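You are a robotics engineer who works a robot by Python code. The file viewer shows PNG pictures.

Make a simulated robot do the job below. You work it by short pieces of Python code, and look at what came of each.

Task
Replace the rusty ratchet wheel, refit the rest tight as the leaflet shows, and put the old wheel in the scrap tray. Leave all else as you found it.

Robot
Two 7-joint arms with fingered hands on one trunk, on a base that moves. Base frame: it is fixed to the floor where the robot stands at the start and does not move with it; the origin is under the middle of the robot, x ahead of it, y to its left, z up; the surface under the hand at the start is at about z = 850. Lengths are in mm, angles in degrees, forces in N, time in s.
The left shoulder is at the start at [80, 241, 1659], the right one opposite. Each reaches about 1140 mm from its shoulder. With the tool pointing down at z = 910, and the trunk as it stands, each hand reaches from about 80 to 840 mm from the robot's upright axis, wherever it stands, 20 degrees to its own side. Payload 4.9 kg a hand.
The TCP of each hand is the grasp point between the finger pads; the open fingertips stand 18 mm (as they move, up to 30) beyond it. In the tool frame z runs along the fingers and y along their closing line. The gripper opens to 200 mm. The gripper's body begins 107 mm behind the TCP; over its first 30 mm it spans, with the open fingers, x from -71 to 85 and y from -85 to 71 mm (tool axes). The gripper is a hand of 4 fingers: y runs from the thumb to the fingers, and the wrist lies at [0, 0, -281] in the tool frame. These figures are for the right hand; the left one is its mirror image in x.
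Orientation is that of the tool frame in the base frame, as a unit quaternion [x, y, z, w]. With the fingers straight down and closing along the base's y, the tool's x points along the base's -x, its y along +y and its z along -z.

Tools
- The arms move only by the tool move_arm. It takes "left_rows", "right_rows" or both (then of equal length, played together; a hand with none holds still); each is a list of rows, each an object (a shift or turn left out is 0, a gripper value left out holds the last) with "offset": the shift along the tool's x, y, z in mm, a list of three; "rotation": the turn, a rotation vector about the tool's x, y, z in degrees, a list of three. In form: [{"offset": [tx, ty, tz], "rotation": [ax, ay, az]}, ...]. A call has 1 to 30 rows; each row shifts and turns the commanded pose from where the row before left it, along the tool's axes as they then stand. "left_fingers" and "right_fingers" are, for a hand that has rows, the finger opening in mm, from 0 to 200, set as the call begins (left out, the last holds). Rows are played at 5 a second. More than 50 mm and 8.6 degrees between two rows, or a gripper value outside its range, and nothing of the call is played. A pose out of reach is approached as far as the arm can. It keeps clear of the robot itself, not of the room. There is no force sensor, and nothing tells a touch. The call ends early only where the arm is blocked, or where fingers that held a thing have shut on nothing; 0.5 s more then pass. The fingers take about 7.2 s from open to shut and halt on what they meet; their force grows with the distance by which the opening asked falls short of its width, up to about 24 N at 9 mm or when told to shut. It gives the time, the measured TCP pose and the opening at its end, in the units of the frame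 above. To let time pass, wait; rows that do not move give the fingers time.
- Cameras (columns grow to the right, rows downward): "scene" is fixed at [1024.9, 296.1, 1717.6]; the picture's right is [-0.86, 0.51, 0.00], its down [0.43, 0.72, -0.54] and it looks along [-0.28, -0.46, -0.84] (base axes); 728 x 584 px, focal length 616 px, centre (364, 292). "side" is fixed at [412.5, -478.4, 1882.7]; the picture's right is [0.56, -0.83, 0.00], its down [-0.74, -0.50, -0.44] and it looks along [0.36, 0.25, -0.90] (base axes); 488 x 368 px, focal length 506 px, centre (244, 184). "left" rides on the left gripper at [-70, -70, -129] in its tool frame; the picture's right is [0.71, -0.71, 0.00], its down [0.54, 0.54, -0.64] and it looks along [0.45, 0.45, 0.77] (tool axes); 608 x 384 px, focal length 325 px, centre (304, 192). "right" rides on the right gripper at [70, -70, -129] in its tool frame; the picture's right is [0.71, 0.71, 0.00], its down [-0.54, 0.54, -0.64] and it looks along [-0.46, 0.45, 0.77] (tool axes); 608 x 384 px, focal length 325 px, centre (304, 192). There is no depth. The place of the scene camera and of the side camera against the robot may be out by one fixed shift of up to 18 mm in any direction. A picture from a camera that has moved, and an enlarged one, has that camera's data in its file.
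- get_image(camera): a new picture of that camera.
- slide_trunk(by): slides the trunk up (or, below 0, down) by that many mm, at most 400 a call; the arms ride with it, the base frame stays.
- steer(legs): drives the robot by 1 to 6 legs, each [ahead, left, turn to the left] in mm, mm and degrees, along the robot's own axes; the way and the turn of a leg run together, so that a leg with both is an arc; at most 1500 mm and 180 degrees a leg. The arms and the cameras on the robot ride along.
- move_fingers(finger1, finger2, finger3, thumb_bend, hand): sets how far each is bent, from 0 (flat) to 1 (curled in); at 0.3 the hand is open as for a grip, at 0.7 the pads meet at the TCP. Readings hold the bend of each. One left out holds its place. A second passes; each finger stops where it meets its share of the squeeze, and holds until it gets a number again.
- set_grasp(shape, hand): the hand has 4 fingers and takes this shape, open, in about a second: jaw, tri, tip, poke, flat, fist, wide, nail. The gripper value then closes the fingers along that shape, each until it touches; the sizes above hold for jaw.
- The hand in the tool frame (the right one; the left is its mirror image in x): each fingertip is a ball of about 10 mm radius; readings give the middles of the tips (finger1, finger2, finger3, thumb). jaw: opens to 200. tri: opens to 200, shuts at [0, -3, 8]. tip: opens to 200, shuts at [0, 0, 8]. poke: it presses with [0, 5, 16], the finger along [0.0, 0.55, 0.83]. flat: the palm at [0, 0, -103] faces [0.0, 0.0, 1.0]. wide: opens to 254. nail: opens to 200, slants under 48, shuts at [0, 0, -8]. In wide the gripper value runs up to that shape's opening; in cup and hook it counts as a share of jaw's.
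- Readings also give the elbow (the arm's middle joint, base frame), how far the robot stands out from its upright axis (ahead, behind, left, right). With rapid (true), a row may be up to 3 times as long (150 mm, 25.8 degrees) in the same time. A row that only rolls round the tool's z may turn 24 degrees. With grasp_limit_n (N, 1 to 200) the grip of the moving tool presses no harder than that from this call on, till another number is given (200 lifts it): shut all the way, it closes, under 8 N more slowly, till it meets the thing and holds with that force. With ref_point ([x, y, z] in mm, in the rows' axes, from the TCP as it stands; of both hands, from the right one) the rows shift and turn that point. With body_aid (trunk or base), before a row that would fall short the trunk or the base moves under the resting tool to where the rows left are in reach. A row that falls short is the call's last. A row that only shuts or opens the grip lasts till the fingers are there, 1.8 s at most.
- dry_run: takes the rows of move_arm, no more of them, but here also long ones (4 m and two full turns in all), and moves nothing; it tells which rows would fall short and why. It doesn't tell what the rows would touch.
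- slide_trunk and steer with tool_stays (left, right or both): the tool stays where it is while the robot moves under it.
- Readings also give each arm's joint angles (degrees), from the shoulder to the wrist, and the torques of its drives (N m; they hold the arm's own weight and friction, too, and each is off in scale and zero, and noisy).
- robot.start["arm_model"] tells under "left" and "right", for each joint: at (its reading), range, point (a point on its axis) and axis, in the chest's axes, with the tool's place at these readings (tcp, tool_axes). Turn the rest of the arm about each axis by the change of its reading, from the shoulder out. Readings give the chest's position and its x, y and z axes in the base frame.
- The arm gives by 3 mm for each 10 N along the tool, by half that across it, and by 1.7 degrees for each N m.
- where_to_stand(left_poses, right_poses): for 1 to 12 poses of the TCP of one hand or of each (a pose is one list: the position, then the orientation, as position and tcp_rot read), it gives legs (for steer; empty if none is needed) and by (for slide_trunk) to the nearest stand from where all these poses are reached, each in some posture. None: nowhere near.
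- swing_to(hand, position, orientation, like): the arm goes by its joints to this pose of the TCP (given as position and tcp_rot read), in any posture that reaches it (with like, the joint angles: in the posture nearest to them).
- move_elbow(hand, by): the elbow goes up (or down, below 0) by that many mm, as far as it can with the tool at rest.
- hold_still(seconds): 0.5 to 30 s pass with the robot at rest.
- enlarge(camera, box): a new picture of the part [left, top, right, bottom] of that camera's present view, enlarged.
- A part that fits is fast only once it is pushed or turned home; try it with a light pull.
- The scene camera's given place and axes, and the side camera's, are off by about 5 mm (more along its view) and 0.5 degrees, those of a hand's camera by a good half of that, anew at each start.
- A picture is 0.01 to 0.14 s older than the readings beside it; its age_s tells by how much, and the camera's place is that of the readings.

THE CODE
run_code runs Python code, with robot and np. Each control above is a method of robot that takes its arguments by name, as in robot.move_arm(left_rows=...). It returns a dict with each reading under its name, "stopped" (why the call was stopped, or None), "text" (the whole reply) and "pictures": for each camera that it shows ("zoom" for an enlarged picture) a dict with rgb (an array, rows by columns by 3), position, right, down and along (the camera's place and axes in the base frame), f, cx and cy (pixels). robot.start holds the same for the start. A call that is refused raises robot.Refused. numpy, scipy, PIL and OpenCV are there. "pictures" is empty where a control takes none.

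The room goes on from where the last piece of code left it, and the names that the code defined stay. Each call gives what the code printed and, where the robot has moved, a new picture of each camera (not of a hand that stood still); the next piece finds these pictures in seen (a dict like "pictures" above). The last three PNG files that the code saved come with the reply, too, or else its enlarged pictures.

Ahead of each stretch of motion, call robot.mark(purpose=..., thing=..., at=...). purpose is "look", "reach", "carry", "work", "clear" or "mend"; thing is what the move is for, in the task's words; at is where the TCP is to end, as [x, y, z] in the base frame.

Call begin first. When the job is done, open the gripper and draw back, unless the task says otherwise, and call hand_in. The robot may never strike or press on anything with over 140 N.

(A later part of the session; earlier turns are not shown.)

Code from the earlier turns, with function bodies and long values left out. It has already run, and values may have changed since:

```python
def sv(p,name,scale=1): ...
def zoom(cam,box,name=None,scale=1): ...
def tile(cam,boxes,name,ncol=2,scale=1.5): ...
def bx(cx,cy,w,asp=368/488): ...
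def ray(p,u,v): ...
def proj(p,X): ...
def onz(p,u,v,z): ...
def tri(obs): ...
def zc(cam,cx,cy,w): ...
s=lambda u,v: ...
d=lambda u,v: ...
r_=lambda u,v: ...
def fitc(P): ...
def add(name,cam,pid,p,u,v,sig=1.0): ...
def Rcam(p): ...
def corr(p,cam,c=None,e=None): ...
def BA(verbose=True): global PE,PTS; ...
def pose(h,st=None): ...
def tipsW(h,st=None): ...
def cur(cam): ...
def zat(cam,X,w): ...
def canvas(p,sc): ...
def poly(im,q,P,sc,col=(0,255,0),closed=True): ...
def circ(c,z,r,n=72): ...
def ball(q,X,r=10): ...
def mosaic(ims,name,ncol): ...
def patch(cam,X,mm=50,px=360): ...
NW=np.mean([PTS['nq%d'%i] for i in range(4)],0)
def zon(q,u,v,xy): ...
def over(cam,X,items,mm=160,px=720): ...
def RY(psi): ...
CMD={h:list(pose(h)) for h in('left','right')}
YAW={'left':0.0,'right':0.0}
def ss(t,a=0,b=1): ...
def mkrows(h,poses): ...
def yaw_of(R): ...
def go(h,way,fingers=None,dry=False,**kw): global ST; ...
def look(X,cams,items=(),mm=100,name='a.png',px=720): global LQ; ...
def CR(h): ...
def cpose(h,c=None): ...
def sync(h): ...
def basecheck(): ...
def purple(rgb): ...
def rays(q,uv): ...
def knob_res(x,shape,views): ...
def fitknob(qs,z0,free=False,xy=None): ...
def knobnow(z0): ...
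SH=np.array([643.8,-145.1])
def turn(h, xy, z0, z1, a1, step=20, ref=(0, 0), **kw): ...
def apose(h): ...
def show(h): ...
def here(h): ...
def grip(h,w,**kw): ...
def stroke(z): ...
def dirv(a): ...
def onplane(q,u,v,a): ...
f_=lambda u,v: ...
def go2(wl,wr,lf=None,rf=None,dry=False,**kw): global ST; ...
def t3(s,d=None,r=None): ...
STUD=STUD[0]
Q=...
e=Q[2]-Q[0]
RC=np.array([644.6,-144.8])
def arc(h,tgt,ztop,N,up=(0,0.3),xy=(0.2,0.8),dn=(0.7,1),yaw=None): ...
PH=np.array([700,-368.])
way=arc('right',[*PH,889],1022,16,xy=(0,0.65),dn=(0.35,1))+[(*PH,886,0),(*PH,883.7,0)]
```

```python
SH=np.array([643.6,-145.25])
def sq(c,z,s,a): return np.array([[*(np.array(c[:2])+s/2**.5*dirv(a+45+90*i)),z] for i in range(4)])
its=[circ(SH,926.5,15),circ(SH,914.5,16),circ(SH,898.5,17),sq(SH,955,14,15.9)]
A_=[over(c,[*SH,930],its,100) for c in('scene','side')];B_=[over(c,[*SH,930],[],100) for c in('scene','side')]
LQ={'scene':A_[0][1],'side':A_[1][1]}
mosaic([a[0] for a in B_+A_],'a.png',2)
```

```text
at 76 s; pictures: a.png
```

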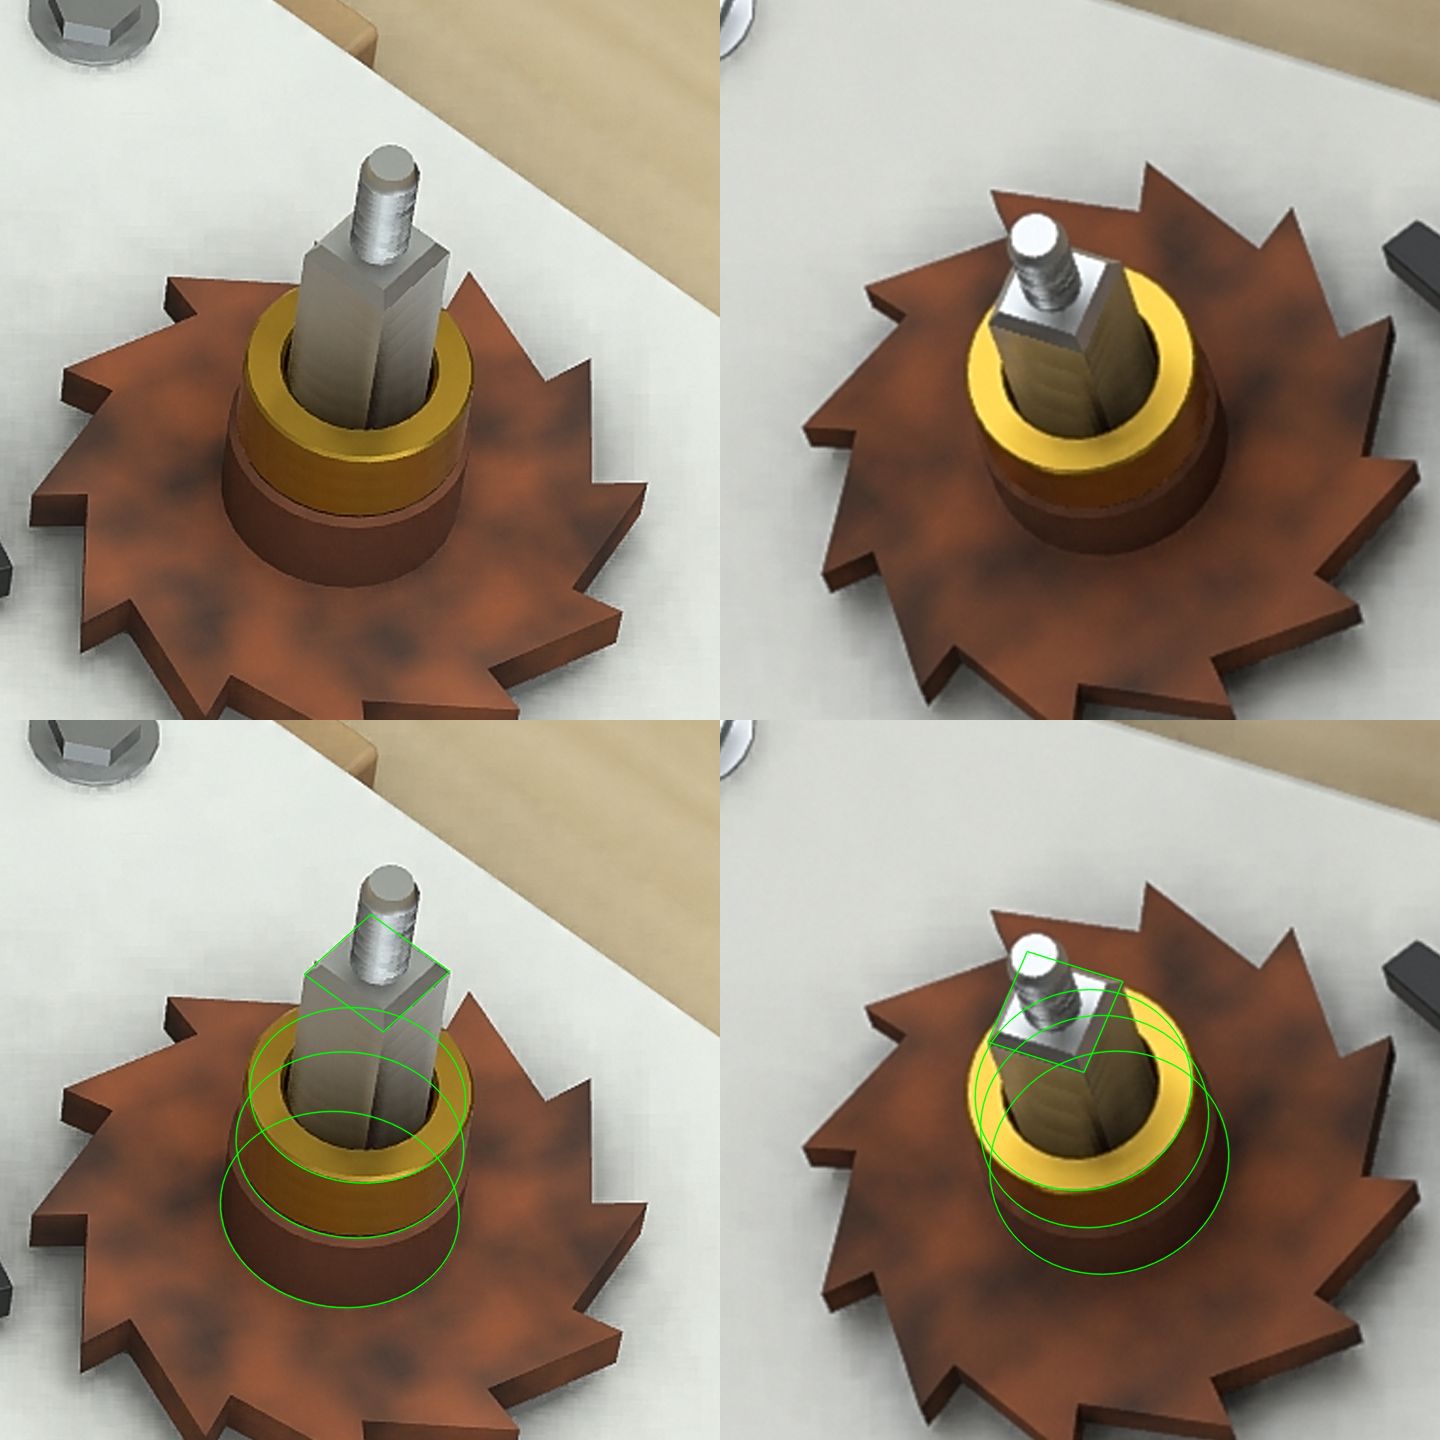

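```python
robot.mark(purpose='clear',thing='hand wheel',at=[700,-368,930])
grip('right',48)
robot.mark(purpose='reach',thing='spacer',at=[643.6,-145.2,930.5])
RC=np.array([644.4,-145.3])
way=arc('right',[*RC,929.7],1006,22,up=(0,0.4),xy=(0.14,0.68),dn=(0.62,1))
go('right',way)
grip('right',0,grasp_limit_n=12)
look([*SH,925],['scene','side','right'],[circ(SH,926.7,15)],100)
```

```text
right t 76.9 pos [ 697.94 -366.82  884.16] d [-2.06  1.18  0.46] drot [-0.15 -0.16 -0.02] open 47.6 stop None
   tips [[34.0, -0.8, 8.1], [-0.1, 33.4, 7.2], [-32.5, 0.2, 8.2], [0.4, -34.7, 8.1]] 
   q [13.8, 24.6, -4.0, 57.2, 1.6, -81.3, -100.4] tau [0.55, 28.23, -0.22, 11.54, -0.23, -0.15, 0.06]
right t 81.7 pos [ 643.01 -144.13  928.36] d [-1.39  1.17 -1.34] drot [-0.25 -0.12 -0.02] open 47.6 stop None
   tips [[34.0, -0.8, 8.1], [-0.1, 33.4, 7.2], [-34.1, -0.2, 8.1], [0.4, -34.7, 8.1]] 
   q [-1.5, 14.8, -10.9, 78.0, 2.5, -92.2, -77.8] tau [-0.13, 23.14, 0.4, 12.08, -0.16, -0.04, 0.03]
right t 83.3 pos [ 643.16 -144.18  928.34] d [-1.24  1.12 -1.36] drot [-0.25 -0.19 -0.02] open 27.1 stop None
   tips [[23.1, -0.2, 7.6], [0.0, 22.6, 8.2], [-22.8, 0.4, 8.4], [-0.3, -24.5, 8.0]] 
   q [-1.5, 14.7, -10.9, 78.0, 2.5, -92.2, -77.8] tau [0.77, 23.37, 0.41, 12.62, -0.1, -0.06, -0.02]
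at 83 s; pictures: scene, right, side, a.png
```

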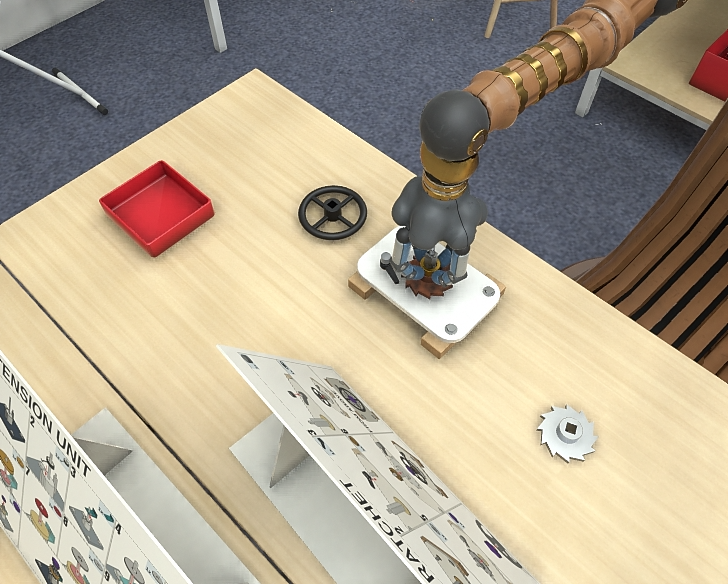

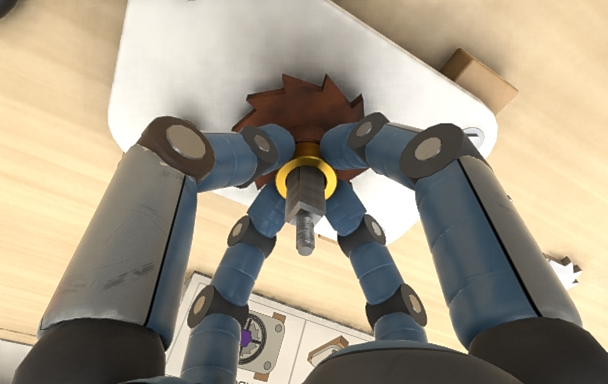

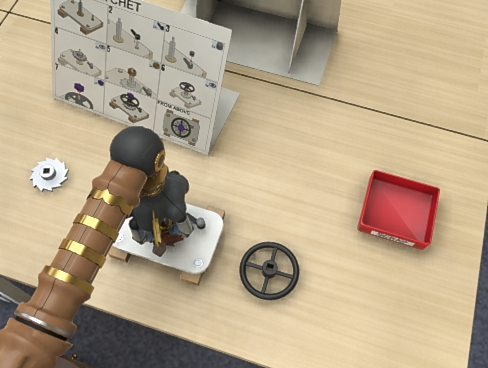

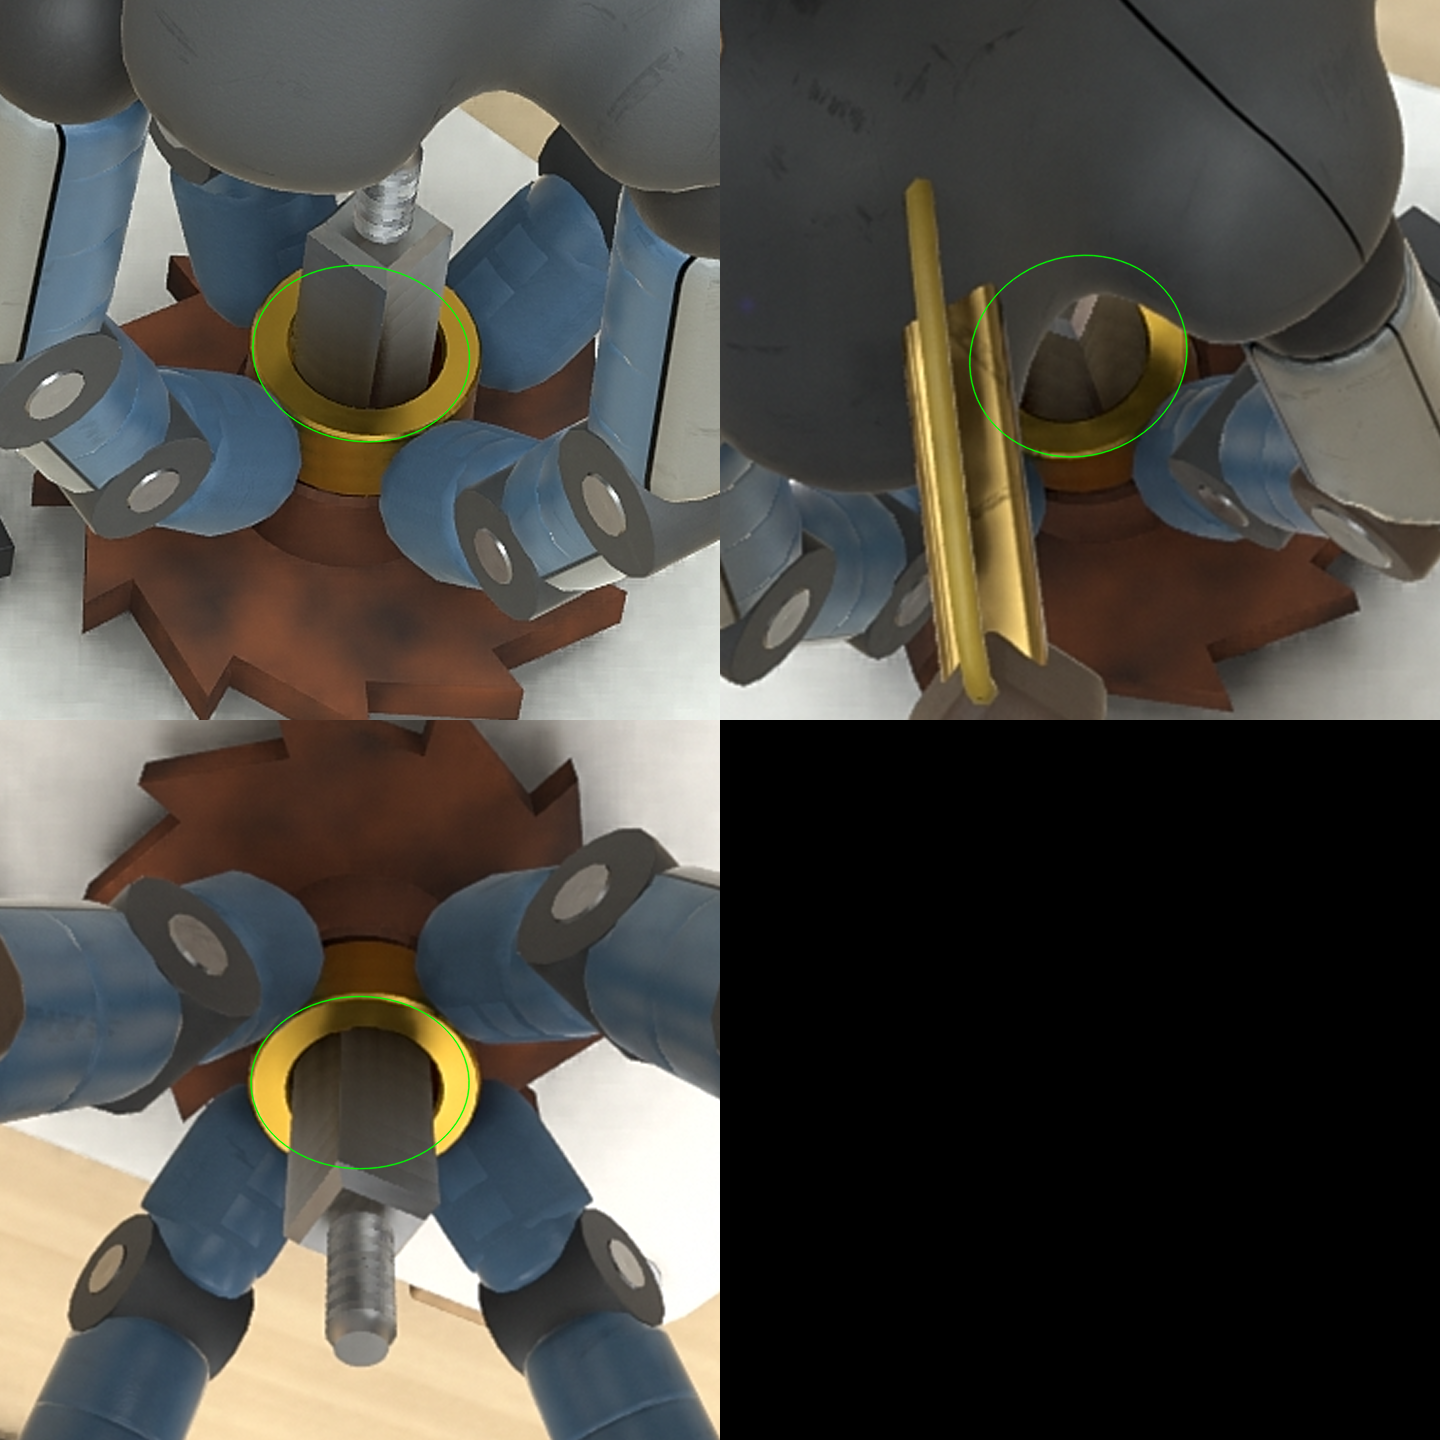

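```python
SP0=dict(meas=apose('right'),pic=zc('right',304,160,200))
robot.mark(purpose='carry',thing='spacer',at=[580,-375,866])
go('right',[(644.5,-145.6,z,0) for z in(932,937,945,955,966,978,990,1000)])
look([*SH,965],['scene','right'],[circ(SH,997,15)],160)
```

```text
right t 86.1 pos [ 643.94 -144.56  999.64] d [-0.56  1.04 -0.36] drot [-0.17 -0.21 -0.07] open 26.2 stop None
   tips [[21.8, 0.6, 9.6], [0.0, 22.6, 8.2], [-22.8, 0.4, 8.4], [0.7, -23.1, 7.8]] 
   q [-1.2, 15.1, -10.9, 87.4, 2.6, -101.8, -77.7] tau [0.56, 23.53, 0.11, 12.03, -0.2, -0.26, 0.01]
at 86 s; pictures: scene, right, side, a.png
```

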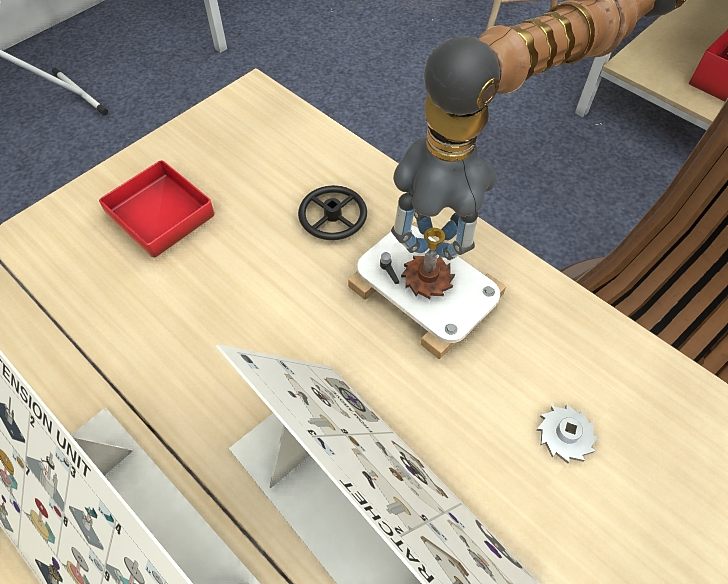

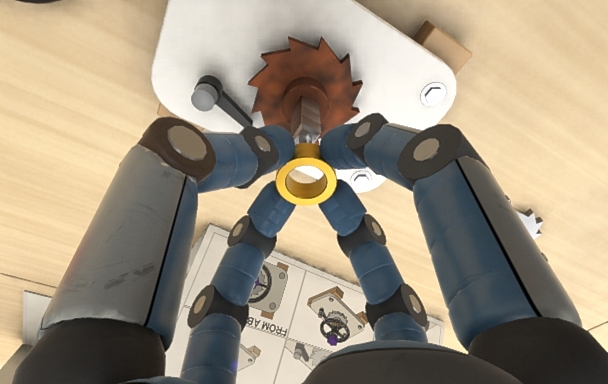

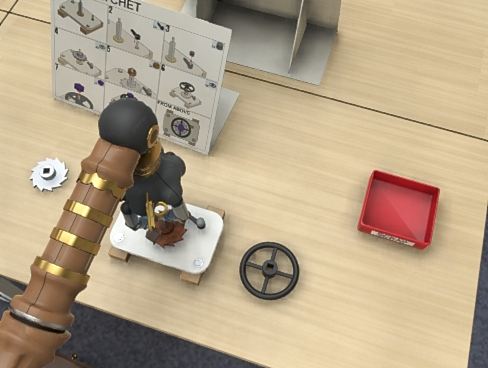

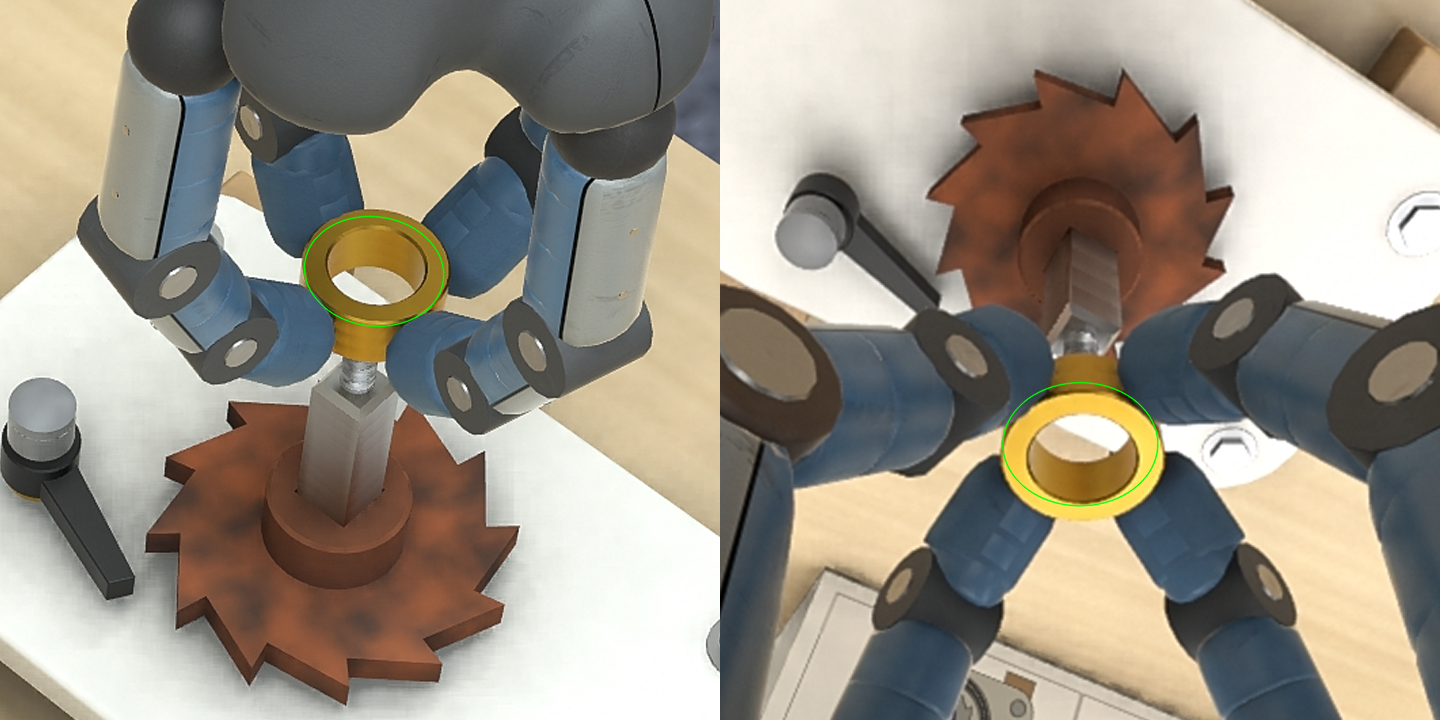

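```python
p,R=apose('right')
for uv in((241,353),(179,281)):
    o,d=ray(LQ['scene'],*uv);P=o+d*(p[1]+14-o[1])/d[1];print(P-p)
PS=np.array([566,-362.])
way=arc('right',[*PS,872],1002,16,xy=(0,0.65),dn=(0.35,1))+[(*PS,869,0),(*PS,867,0)]
robot.mark(purpose='carry',thing='spacer',at=[566,-362,867])
go('right',way)
look([*PS,860],['scene','side','right'],[circ(PS,862.4,15)],120)
```

```text
[45.08 14.   15.45]
[62.88 14.   51.31]
right t 90.0 pos [ 564.79 -362.14  868.92] d [-1.21 -0.14  1.92] drot [-0.18  0.06 -0.04] open 26.2 stop None
   tips [[22.7, -0.1, 8.6], [-0.3, 20.5, 7.8], [-22.8, 0.4, 8.4], [0.7, -23.1, 7.8]] 
   q [15.3, 5.9, -1.5, 80.7, 0.0, -86.4, -103.8] tau [0.41, 17.53, -0.73, 10.13, -0.14, 0.6, 0.11]
at 90 s; pictures: scene, right, side, a.png
```

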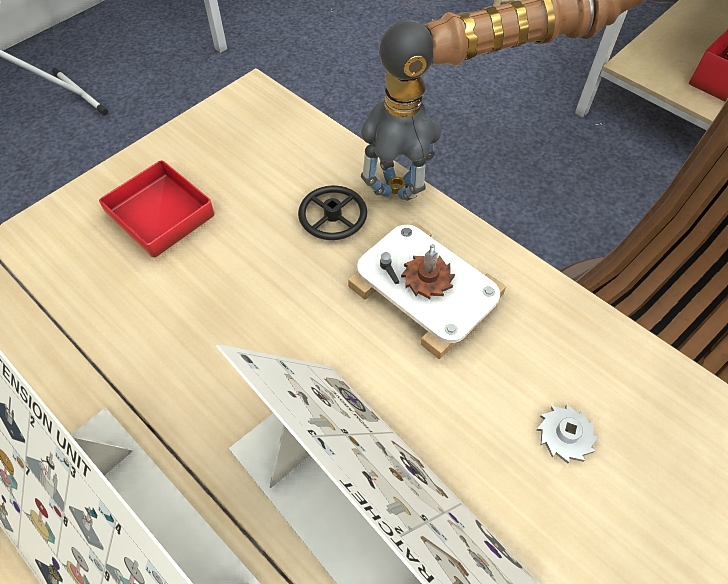

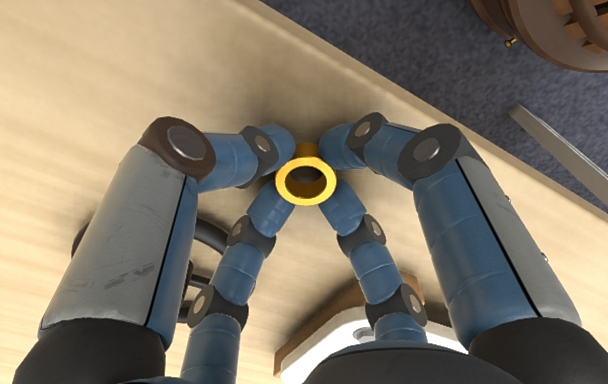

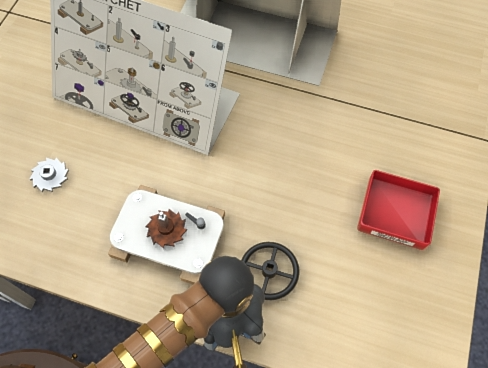

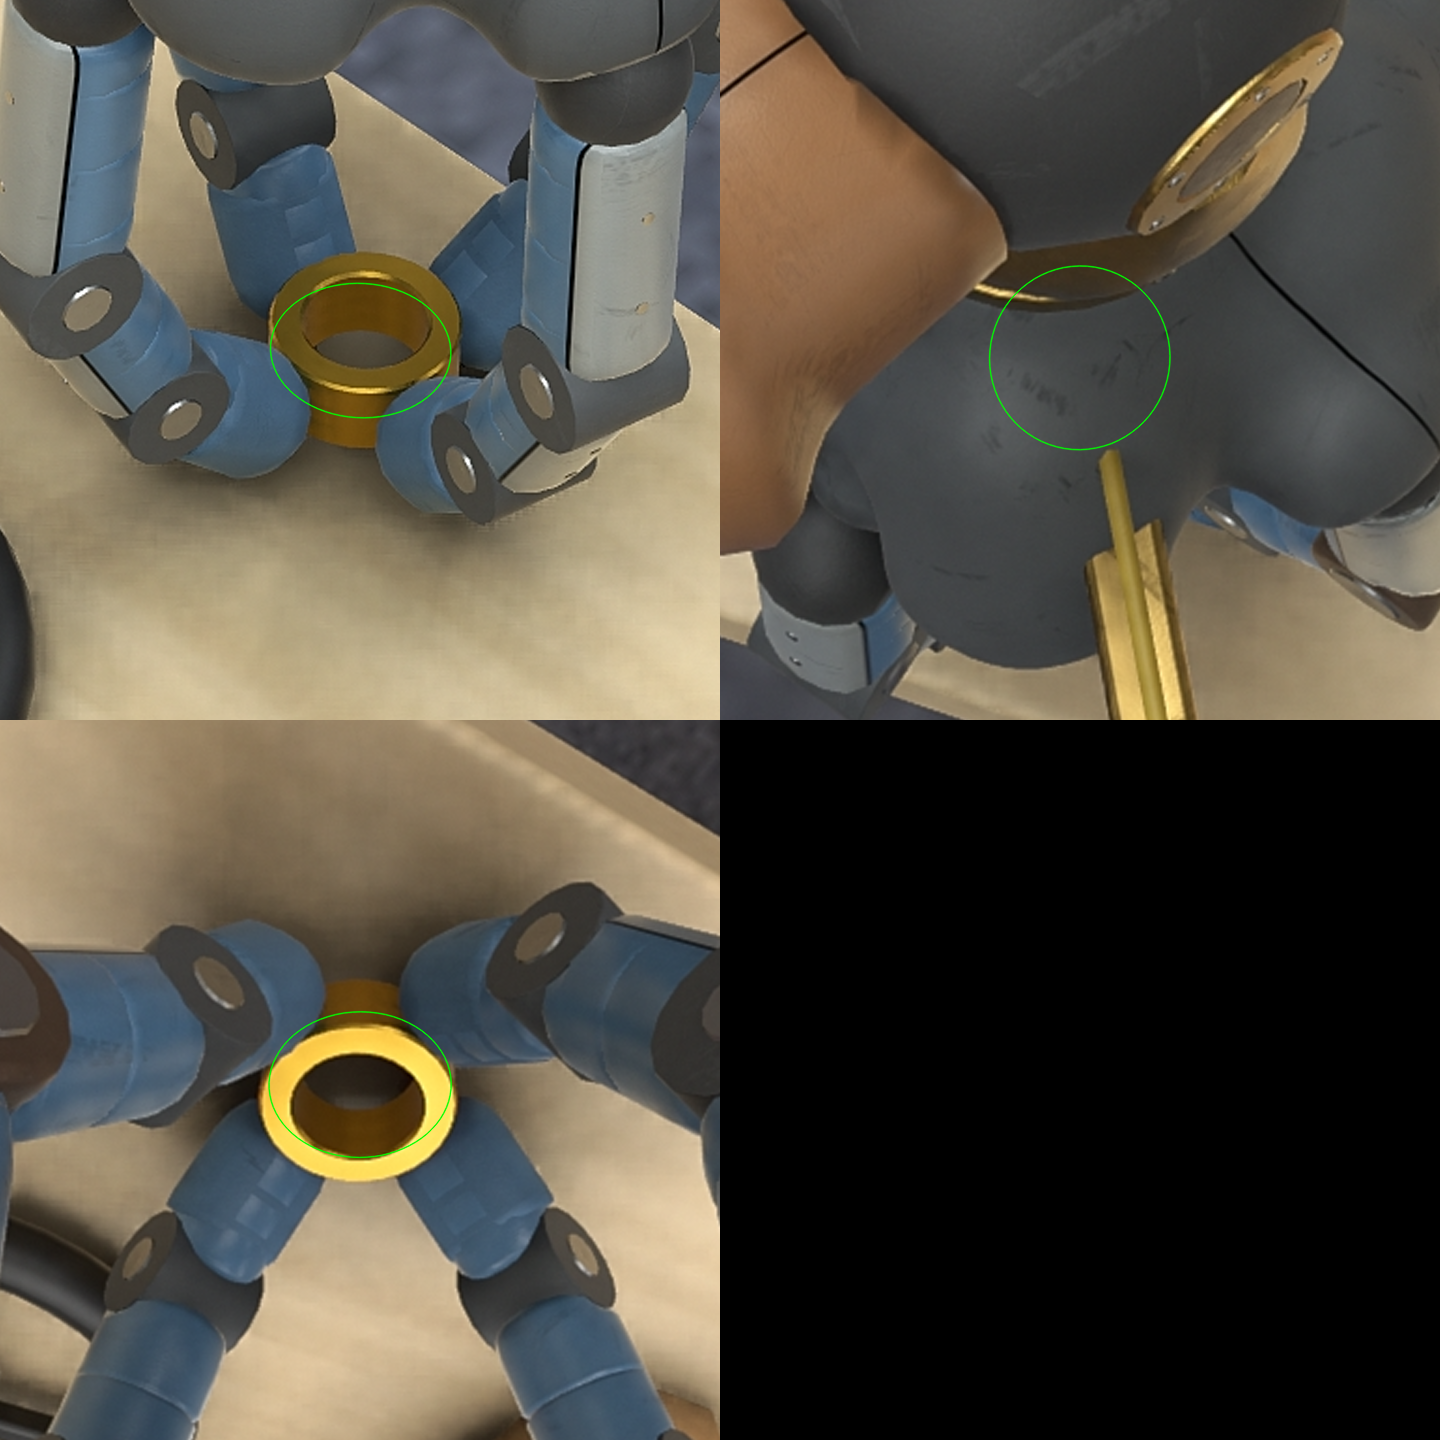

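```python
robot.mark(purpose='clear',thing='spacer',at=[566,-362,910])
go('right',[(*PS,868,0)]*2,fingers=48)
look([*PS,860],['scene','right'],[circ(PS,862.4,15)],120,name='b.png')
robot.mark(purpose='reach',thing='rusty ratchet wheel',at=[643.6,-145.2,918])
RC=np.array([644.6,-145.8])
way=arc('right',[*RC,918],1006,23,up=(0,0.38),xy=(0.15,0.66),dn=(0.6,1))
go('right',way)
grip('right',0,grasp_limit_n=20)
look([*SH,915],['scene','side','right'],[circ(SH,914.5,16)],110)
```

```text
right t 90.9 pos [ 565.33 -363.31  868.34] d [-0.67 -1.31  0.34] drot [-0.2  -0.23  0.02] open 35.2 stop None
   tips [[24.5, -0.3, 6.5], [-0.1, 25.0, 7.6], [-26.2, 0.7, 7.7], [-0.3, -27.0, 7.4]] 
   q [15.3, 5.7, -1.4, 80.9, 0.1, -86.2, -103.9] tau [0.79, 16.63, -0.28, 11.45, -0.23, -0.1, 0.02]
right t 95.9 pos [ 644.06 -145.71  917.47] d [-0.54  0.09 -0.53] drot [-0.23 -0.11  0.01] open 48.1 stop None
   tips [[32.9, -0.4, 8.2], [0.1, 32.8, 7.7], [-32.8, 0.0, 8.5], [0.1, -32.8, 8.2]] 
   q [-1.2, 15.0, -11.2, 76.1, 2.6, -90.5, -77.9] tau [0.7, 22.9, 0.8, 12.48, -0.23, -0.09, 0.02]
right t 98.1 pos [ 644.05 -145.49  917.08] d [-0.55  0.31 -0.92] drot [-0.25 -0.19 -0.08] open 31.0 stop None
   tips [[23.9, 0.2, 6.5], [0.5, 23.4, 7.0], [-23.1, 0.2, 6.5], [0.2, -23.5, 6.8]] 
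   q [-1.3, 14.9, -11.2, 76.1, 2.6, -90.5, -77.8] tau [-0.32, 23.96, 0.16, 13.54, 0.05, -0.59, 0.01]
at 98 s; pictures: scene, right, side, b.png, a.png
```

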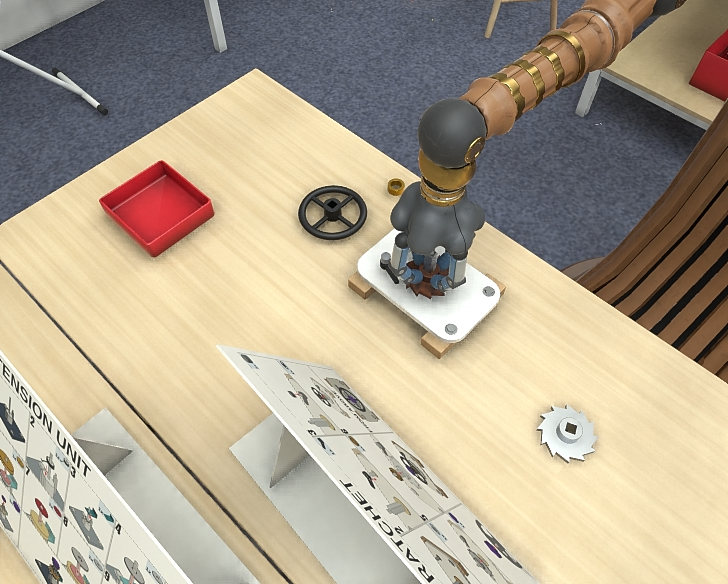

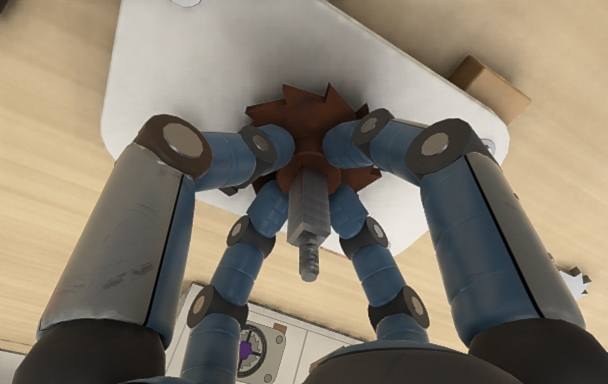

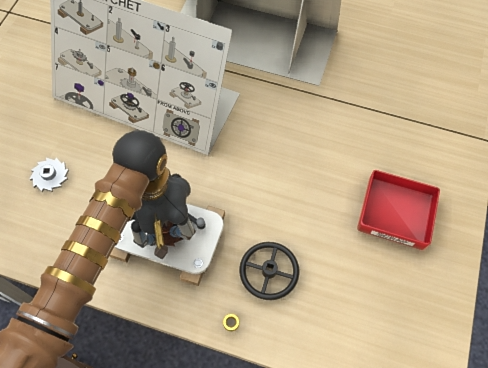

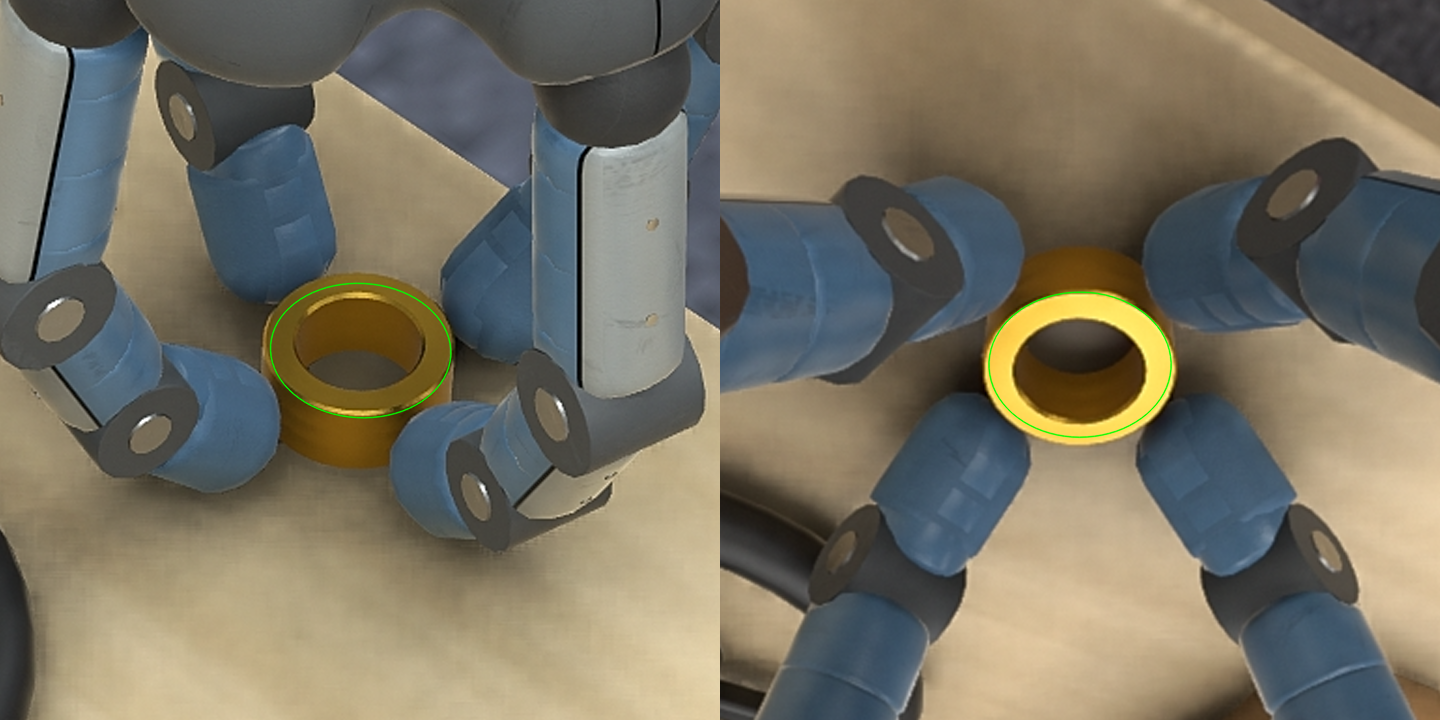

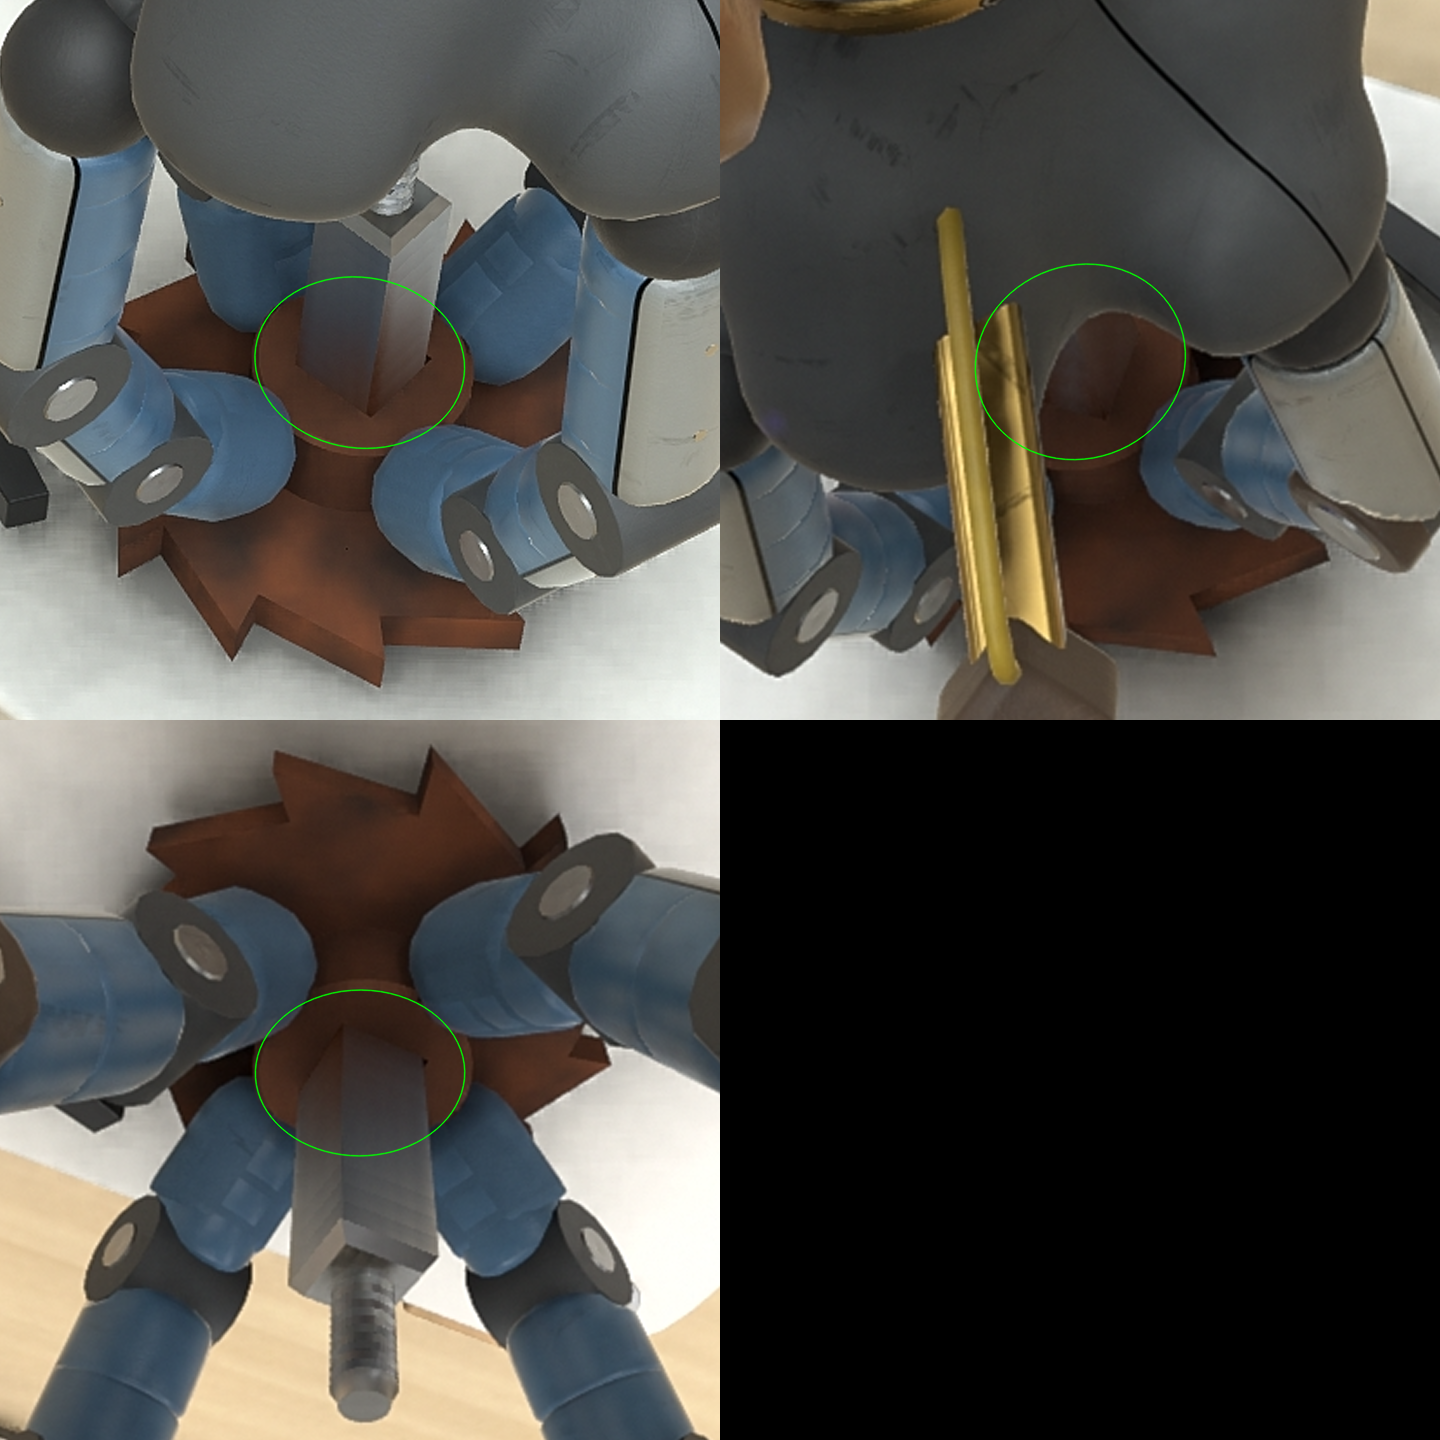

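```python
OW0=dict(meas=apose('right'),pic=zc('right',304,160,200),spic=zc('scene',430,265,121))
robot.mark(purpose='carry',thing='rusty ratchet wheel',at=[640,-490,877])
RC=np.array([644.4,-145.7])
go('right',[(*RC,z,0) for z in(920,924,930,937,945,954,963,972,981,990,999,1007,1012)])
OW1=dict(meas=apose('right'),pic=zc('right',304,160,200),spic=zc('scene',432,250,121))
look([*SH,975],['scene','right'],[circ(SH,1008.5,16)],160)
```

```text
right t 101.8 pos [ 643.6  -144.29 1011.13] d [-0.8   1.41 -0.87] drot [-0.18 -0.15 -0.03] open 31.1 stop None
   tips [[23.9, 0.2, 6.5], [-0.2, 23.9, 7.2], [-23.2, 1.6, 6.4], [-0.5, -23.4, 6.8]] 
   q [-1.0, 15.3, -11.2, 88.7, 2.8, -103.4, -77.6] tau [0.79, 25.4, 0.74, 13.46, -0.19, -0.13, 0.03]
at 102 s; pictures: scene, right, side, a.png
```

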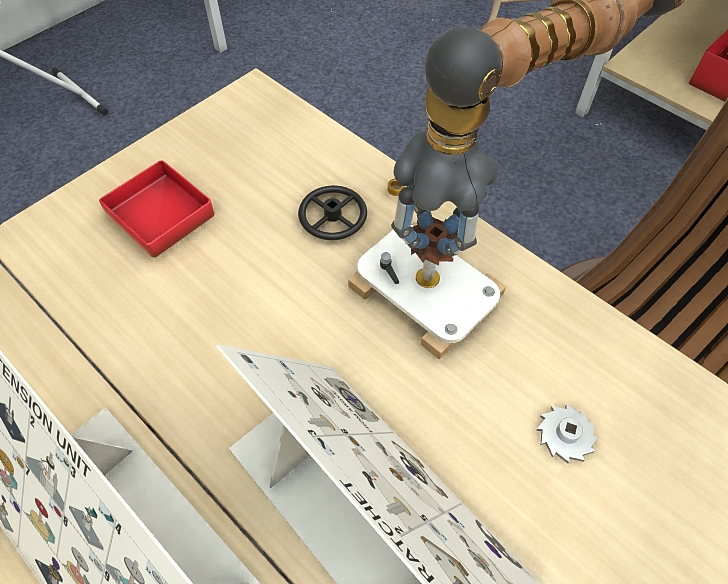

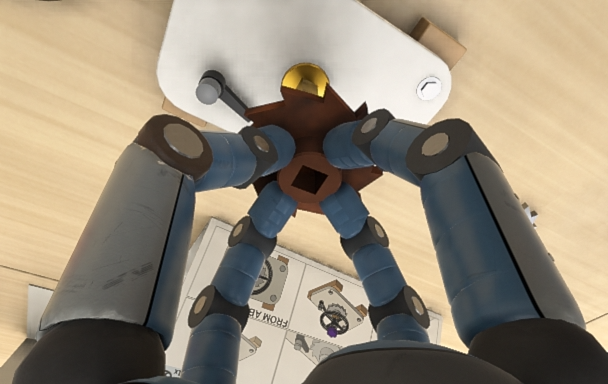

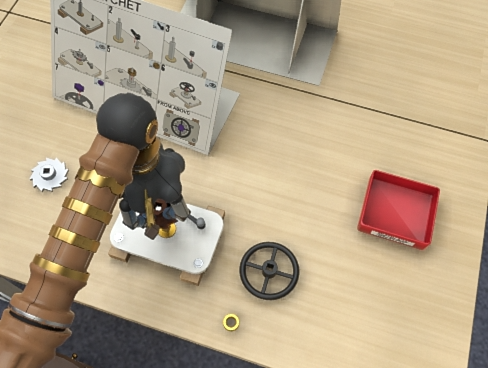

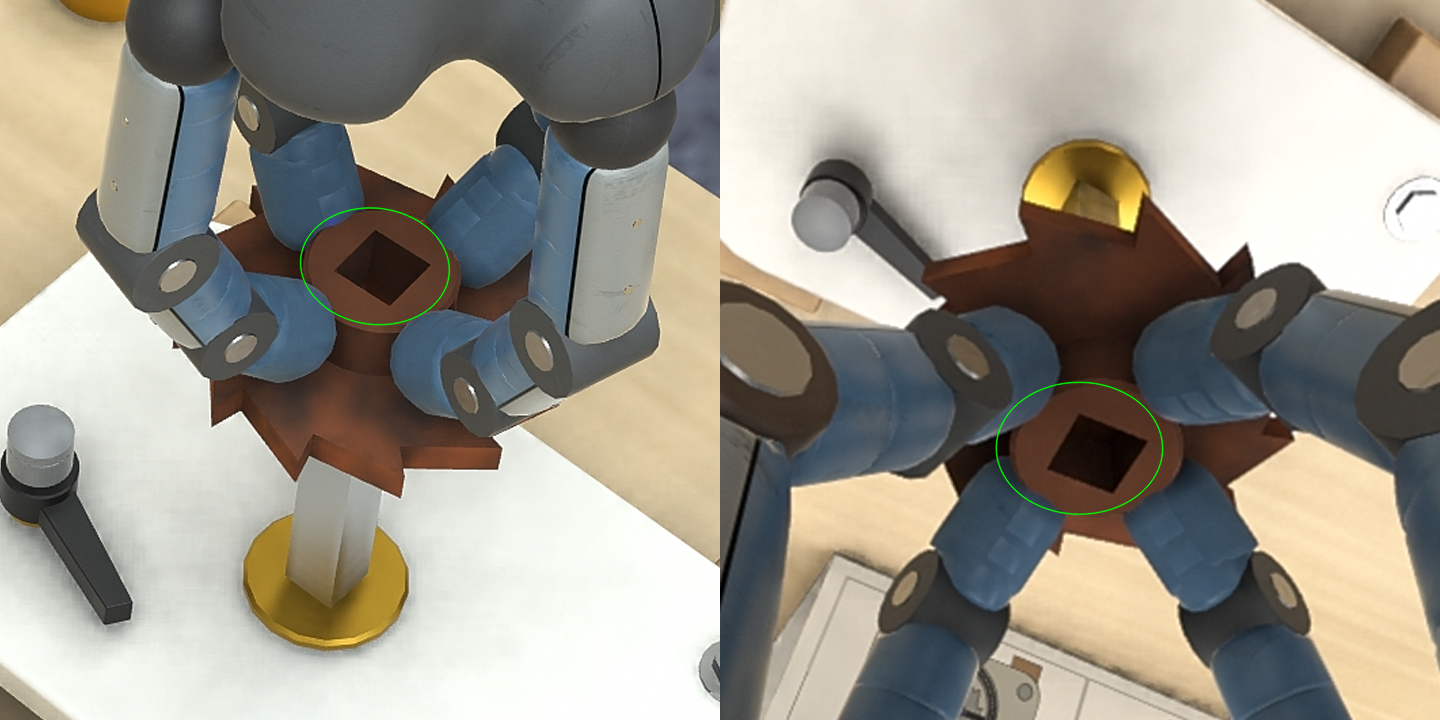

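```python
PO=np.array([632,-492.])
way=arc('right',[*PO,883],1014,19,xy=(0,0.7),dn=(0.45,1))+[(*PO,879.5,0),(*PO,877,0)]
go('right',way,dry=True)
robot.mark(purpose='carry',thing='rusty ratchet wheel',at=[632,-492,877])
go('right',way)
robot.mark(purpose='clear',thing='rusty ratchet wheel',at=[632,-492,920])
grip('right',50)
look([*PO,865],['scene','right'],[circ(PO,874.4,16)],140,name='b.png')
print(NW)
look(NW,['scene','side'],[sq(NW,NW[2],14.8,36.7)],110)
```

```text
every row is in reach
right fingertips at the last pose, as now bent (base frame): [[608.0, -491.0, 870.0], [632.0, -467.0, 870.0], [655.0, -490.0, 871.0], [632.0, -514.0, 871.0]]
right t 106.8 pos [ 630.82 -492.56  877.48] d [-1.18 -0.56  0.48] drot [-0.12 -0.2   0.02] open 31.0 stop None
   tips [[24.5, 0.8, 6.8], [0.2, 24.0, 7.8], [-23.2, 1.6, 6.4], [-0.5, -23.4, 6.8]] 
   q [23.4, 20.6, 1.8, 62.2, -0.6, -82.3, -115.0] tau [-0.05, 27.19, -0.24, 13.3, -0.21, -0.12, 0.08]
right t 108.2 pos [ 631.01 -492.25  877.61] d [-0.99 -0.25  0.61] drot [-0.14 -0.2   0.03] open 49.8 stop None
   tips [[34.1, 0.1, 8.4], [-0.5, 33.9, 8.1], [-33.8, -0.2, 8.1], [-0.4, -33.9, 8.3]] 
   q [23.4, 20.6, 1.8, 62.0, -0.6, -82.2, -115.0] tau [0.34, 26.23, -0.58, 11.82, -0.18, -0.22, 0.01]
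[605.63 167.82 874.56]
at 108 s; pictures: scene, right, side, b.png, a.png
```

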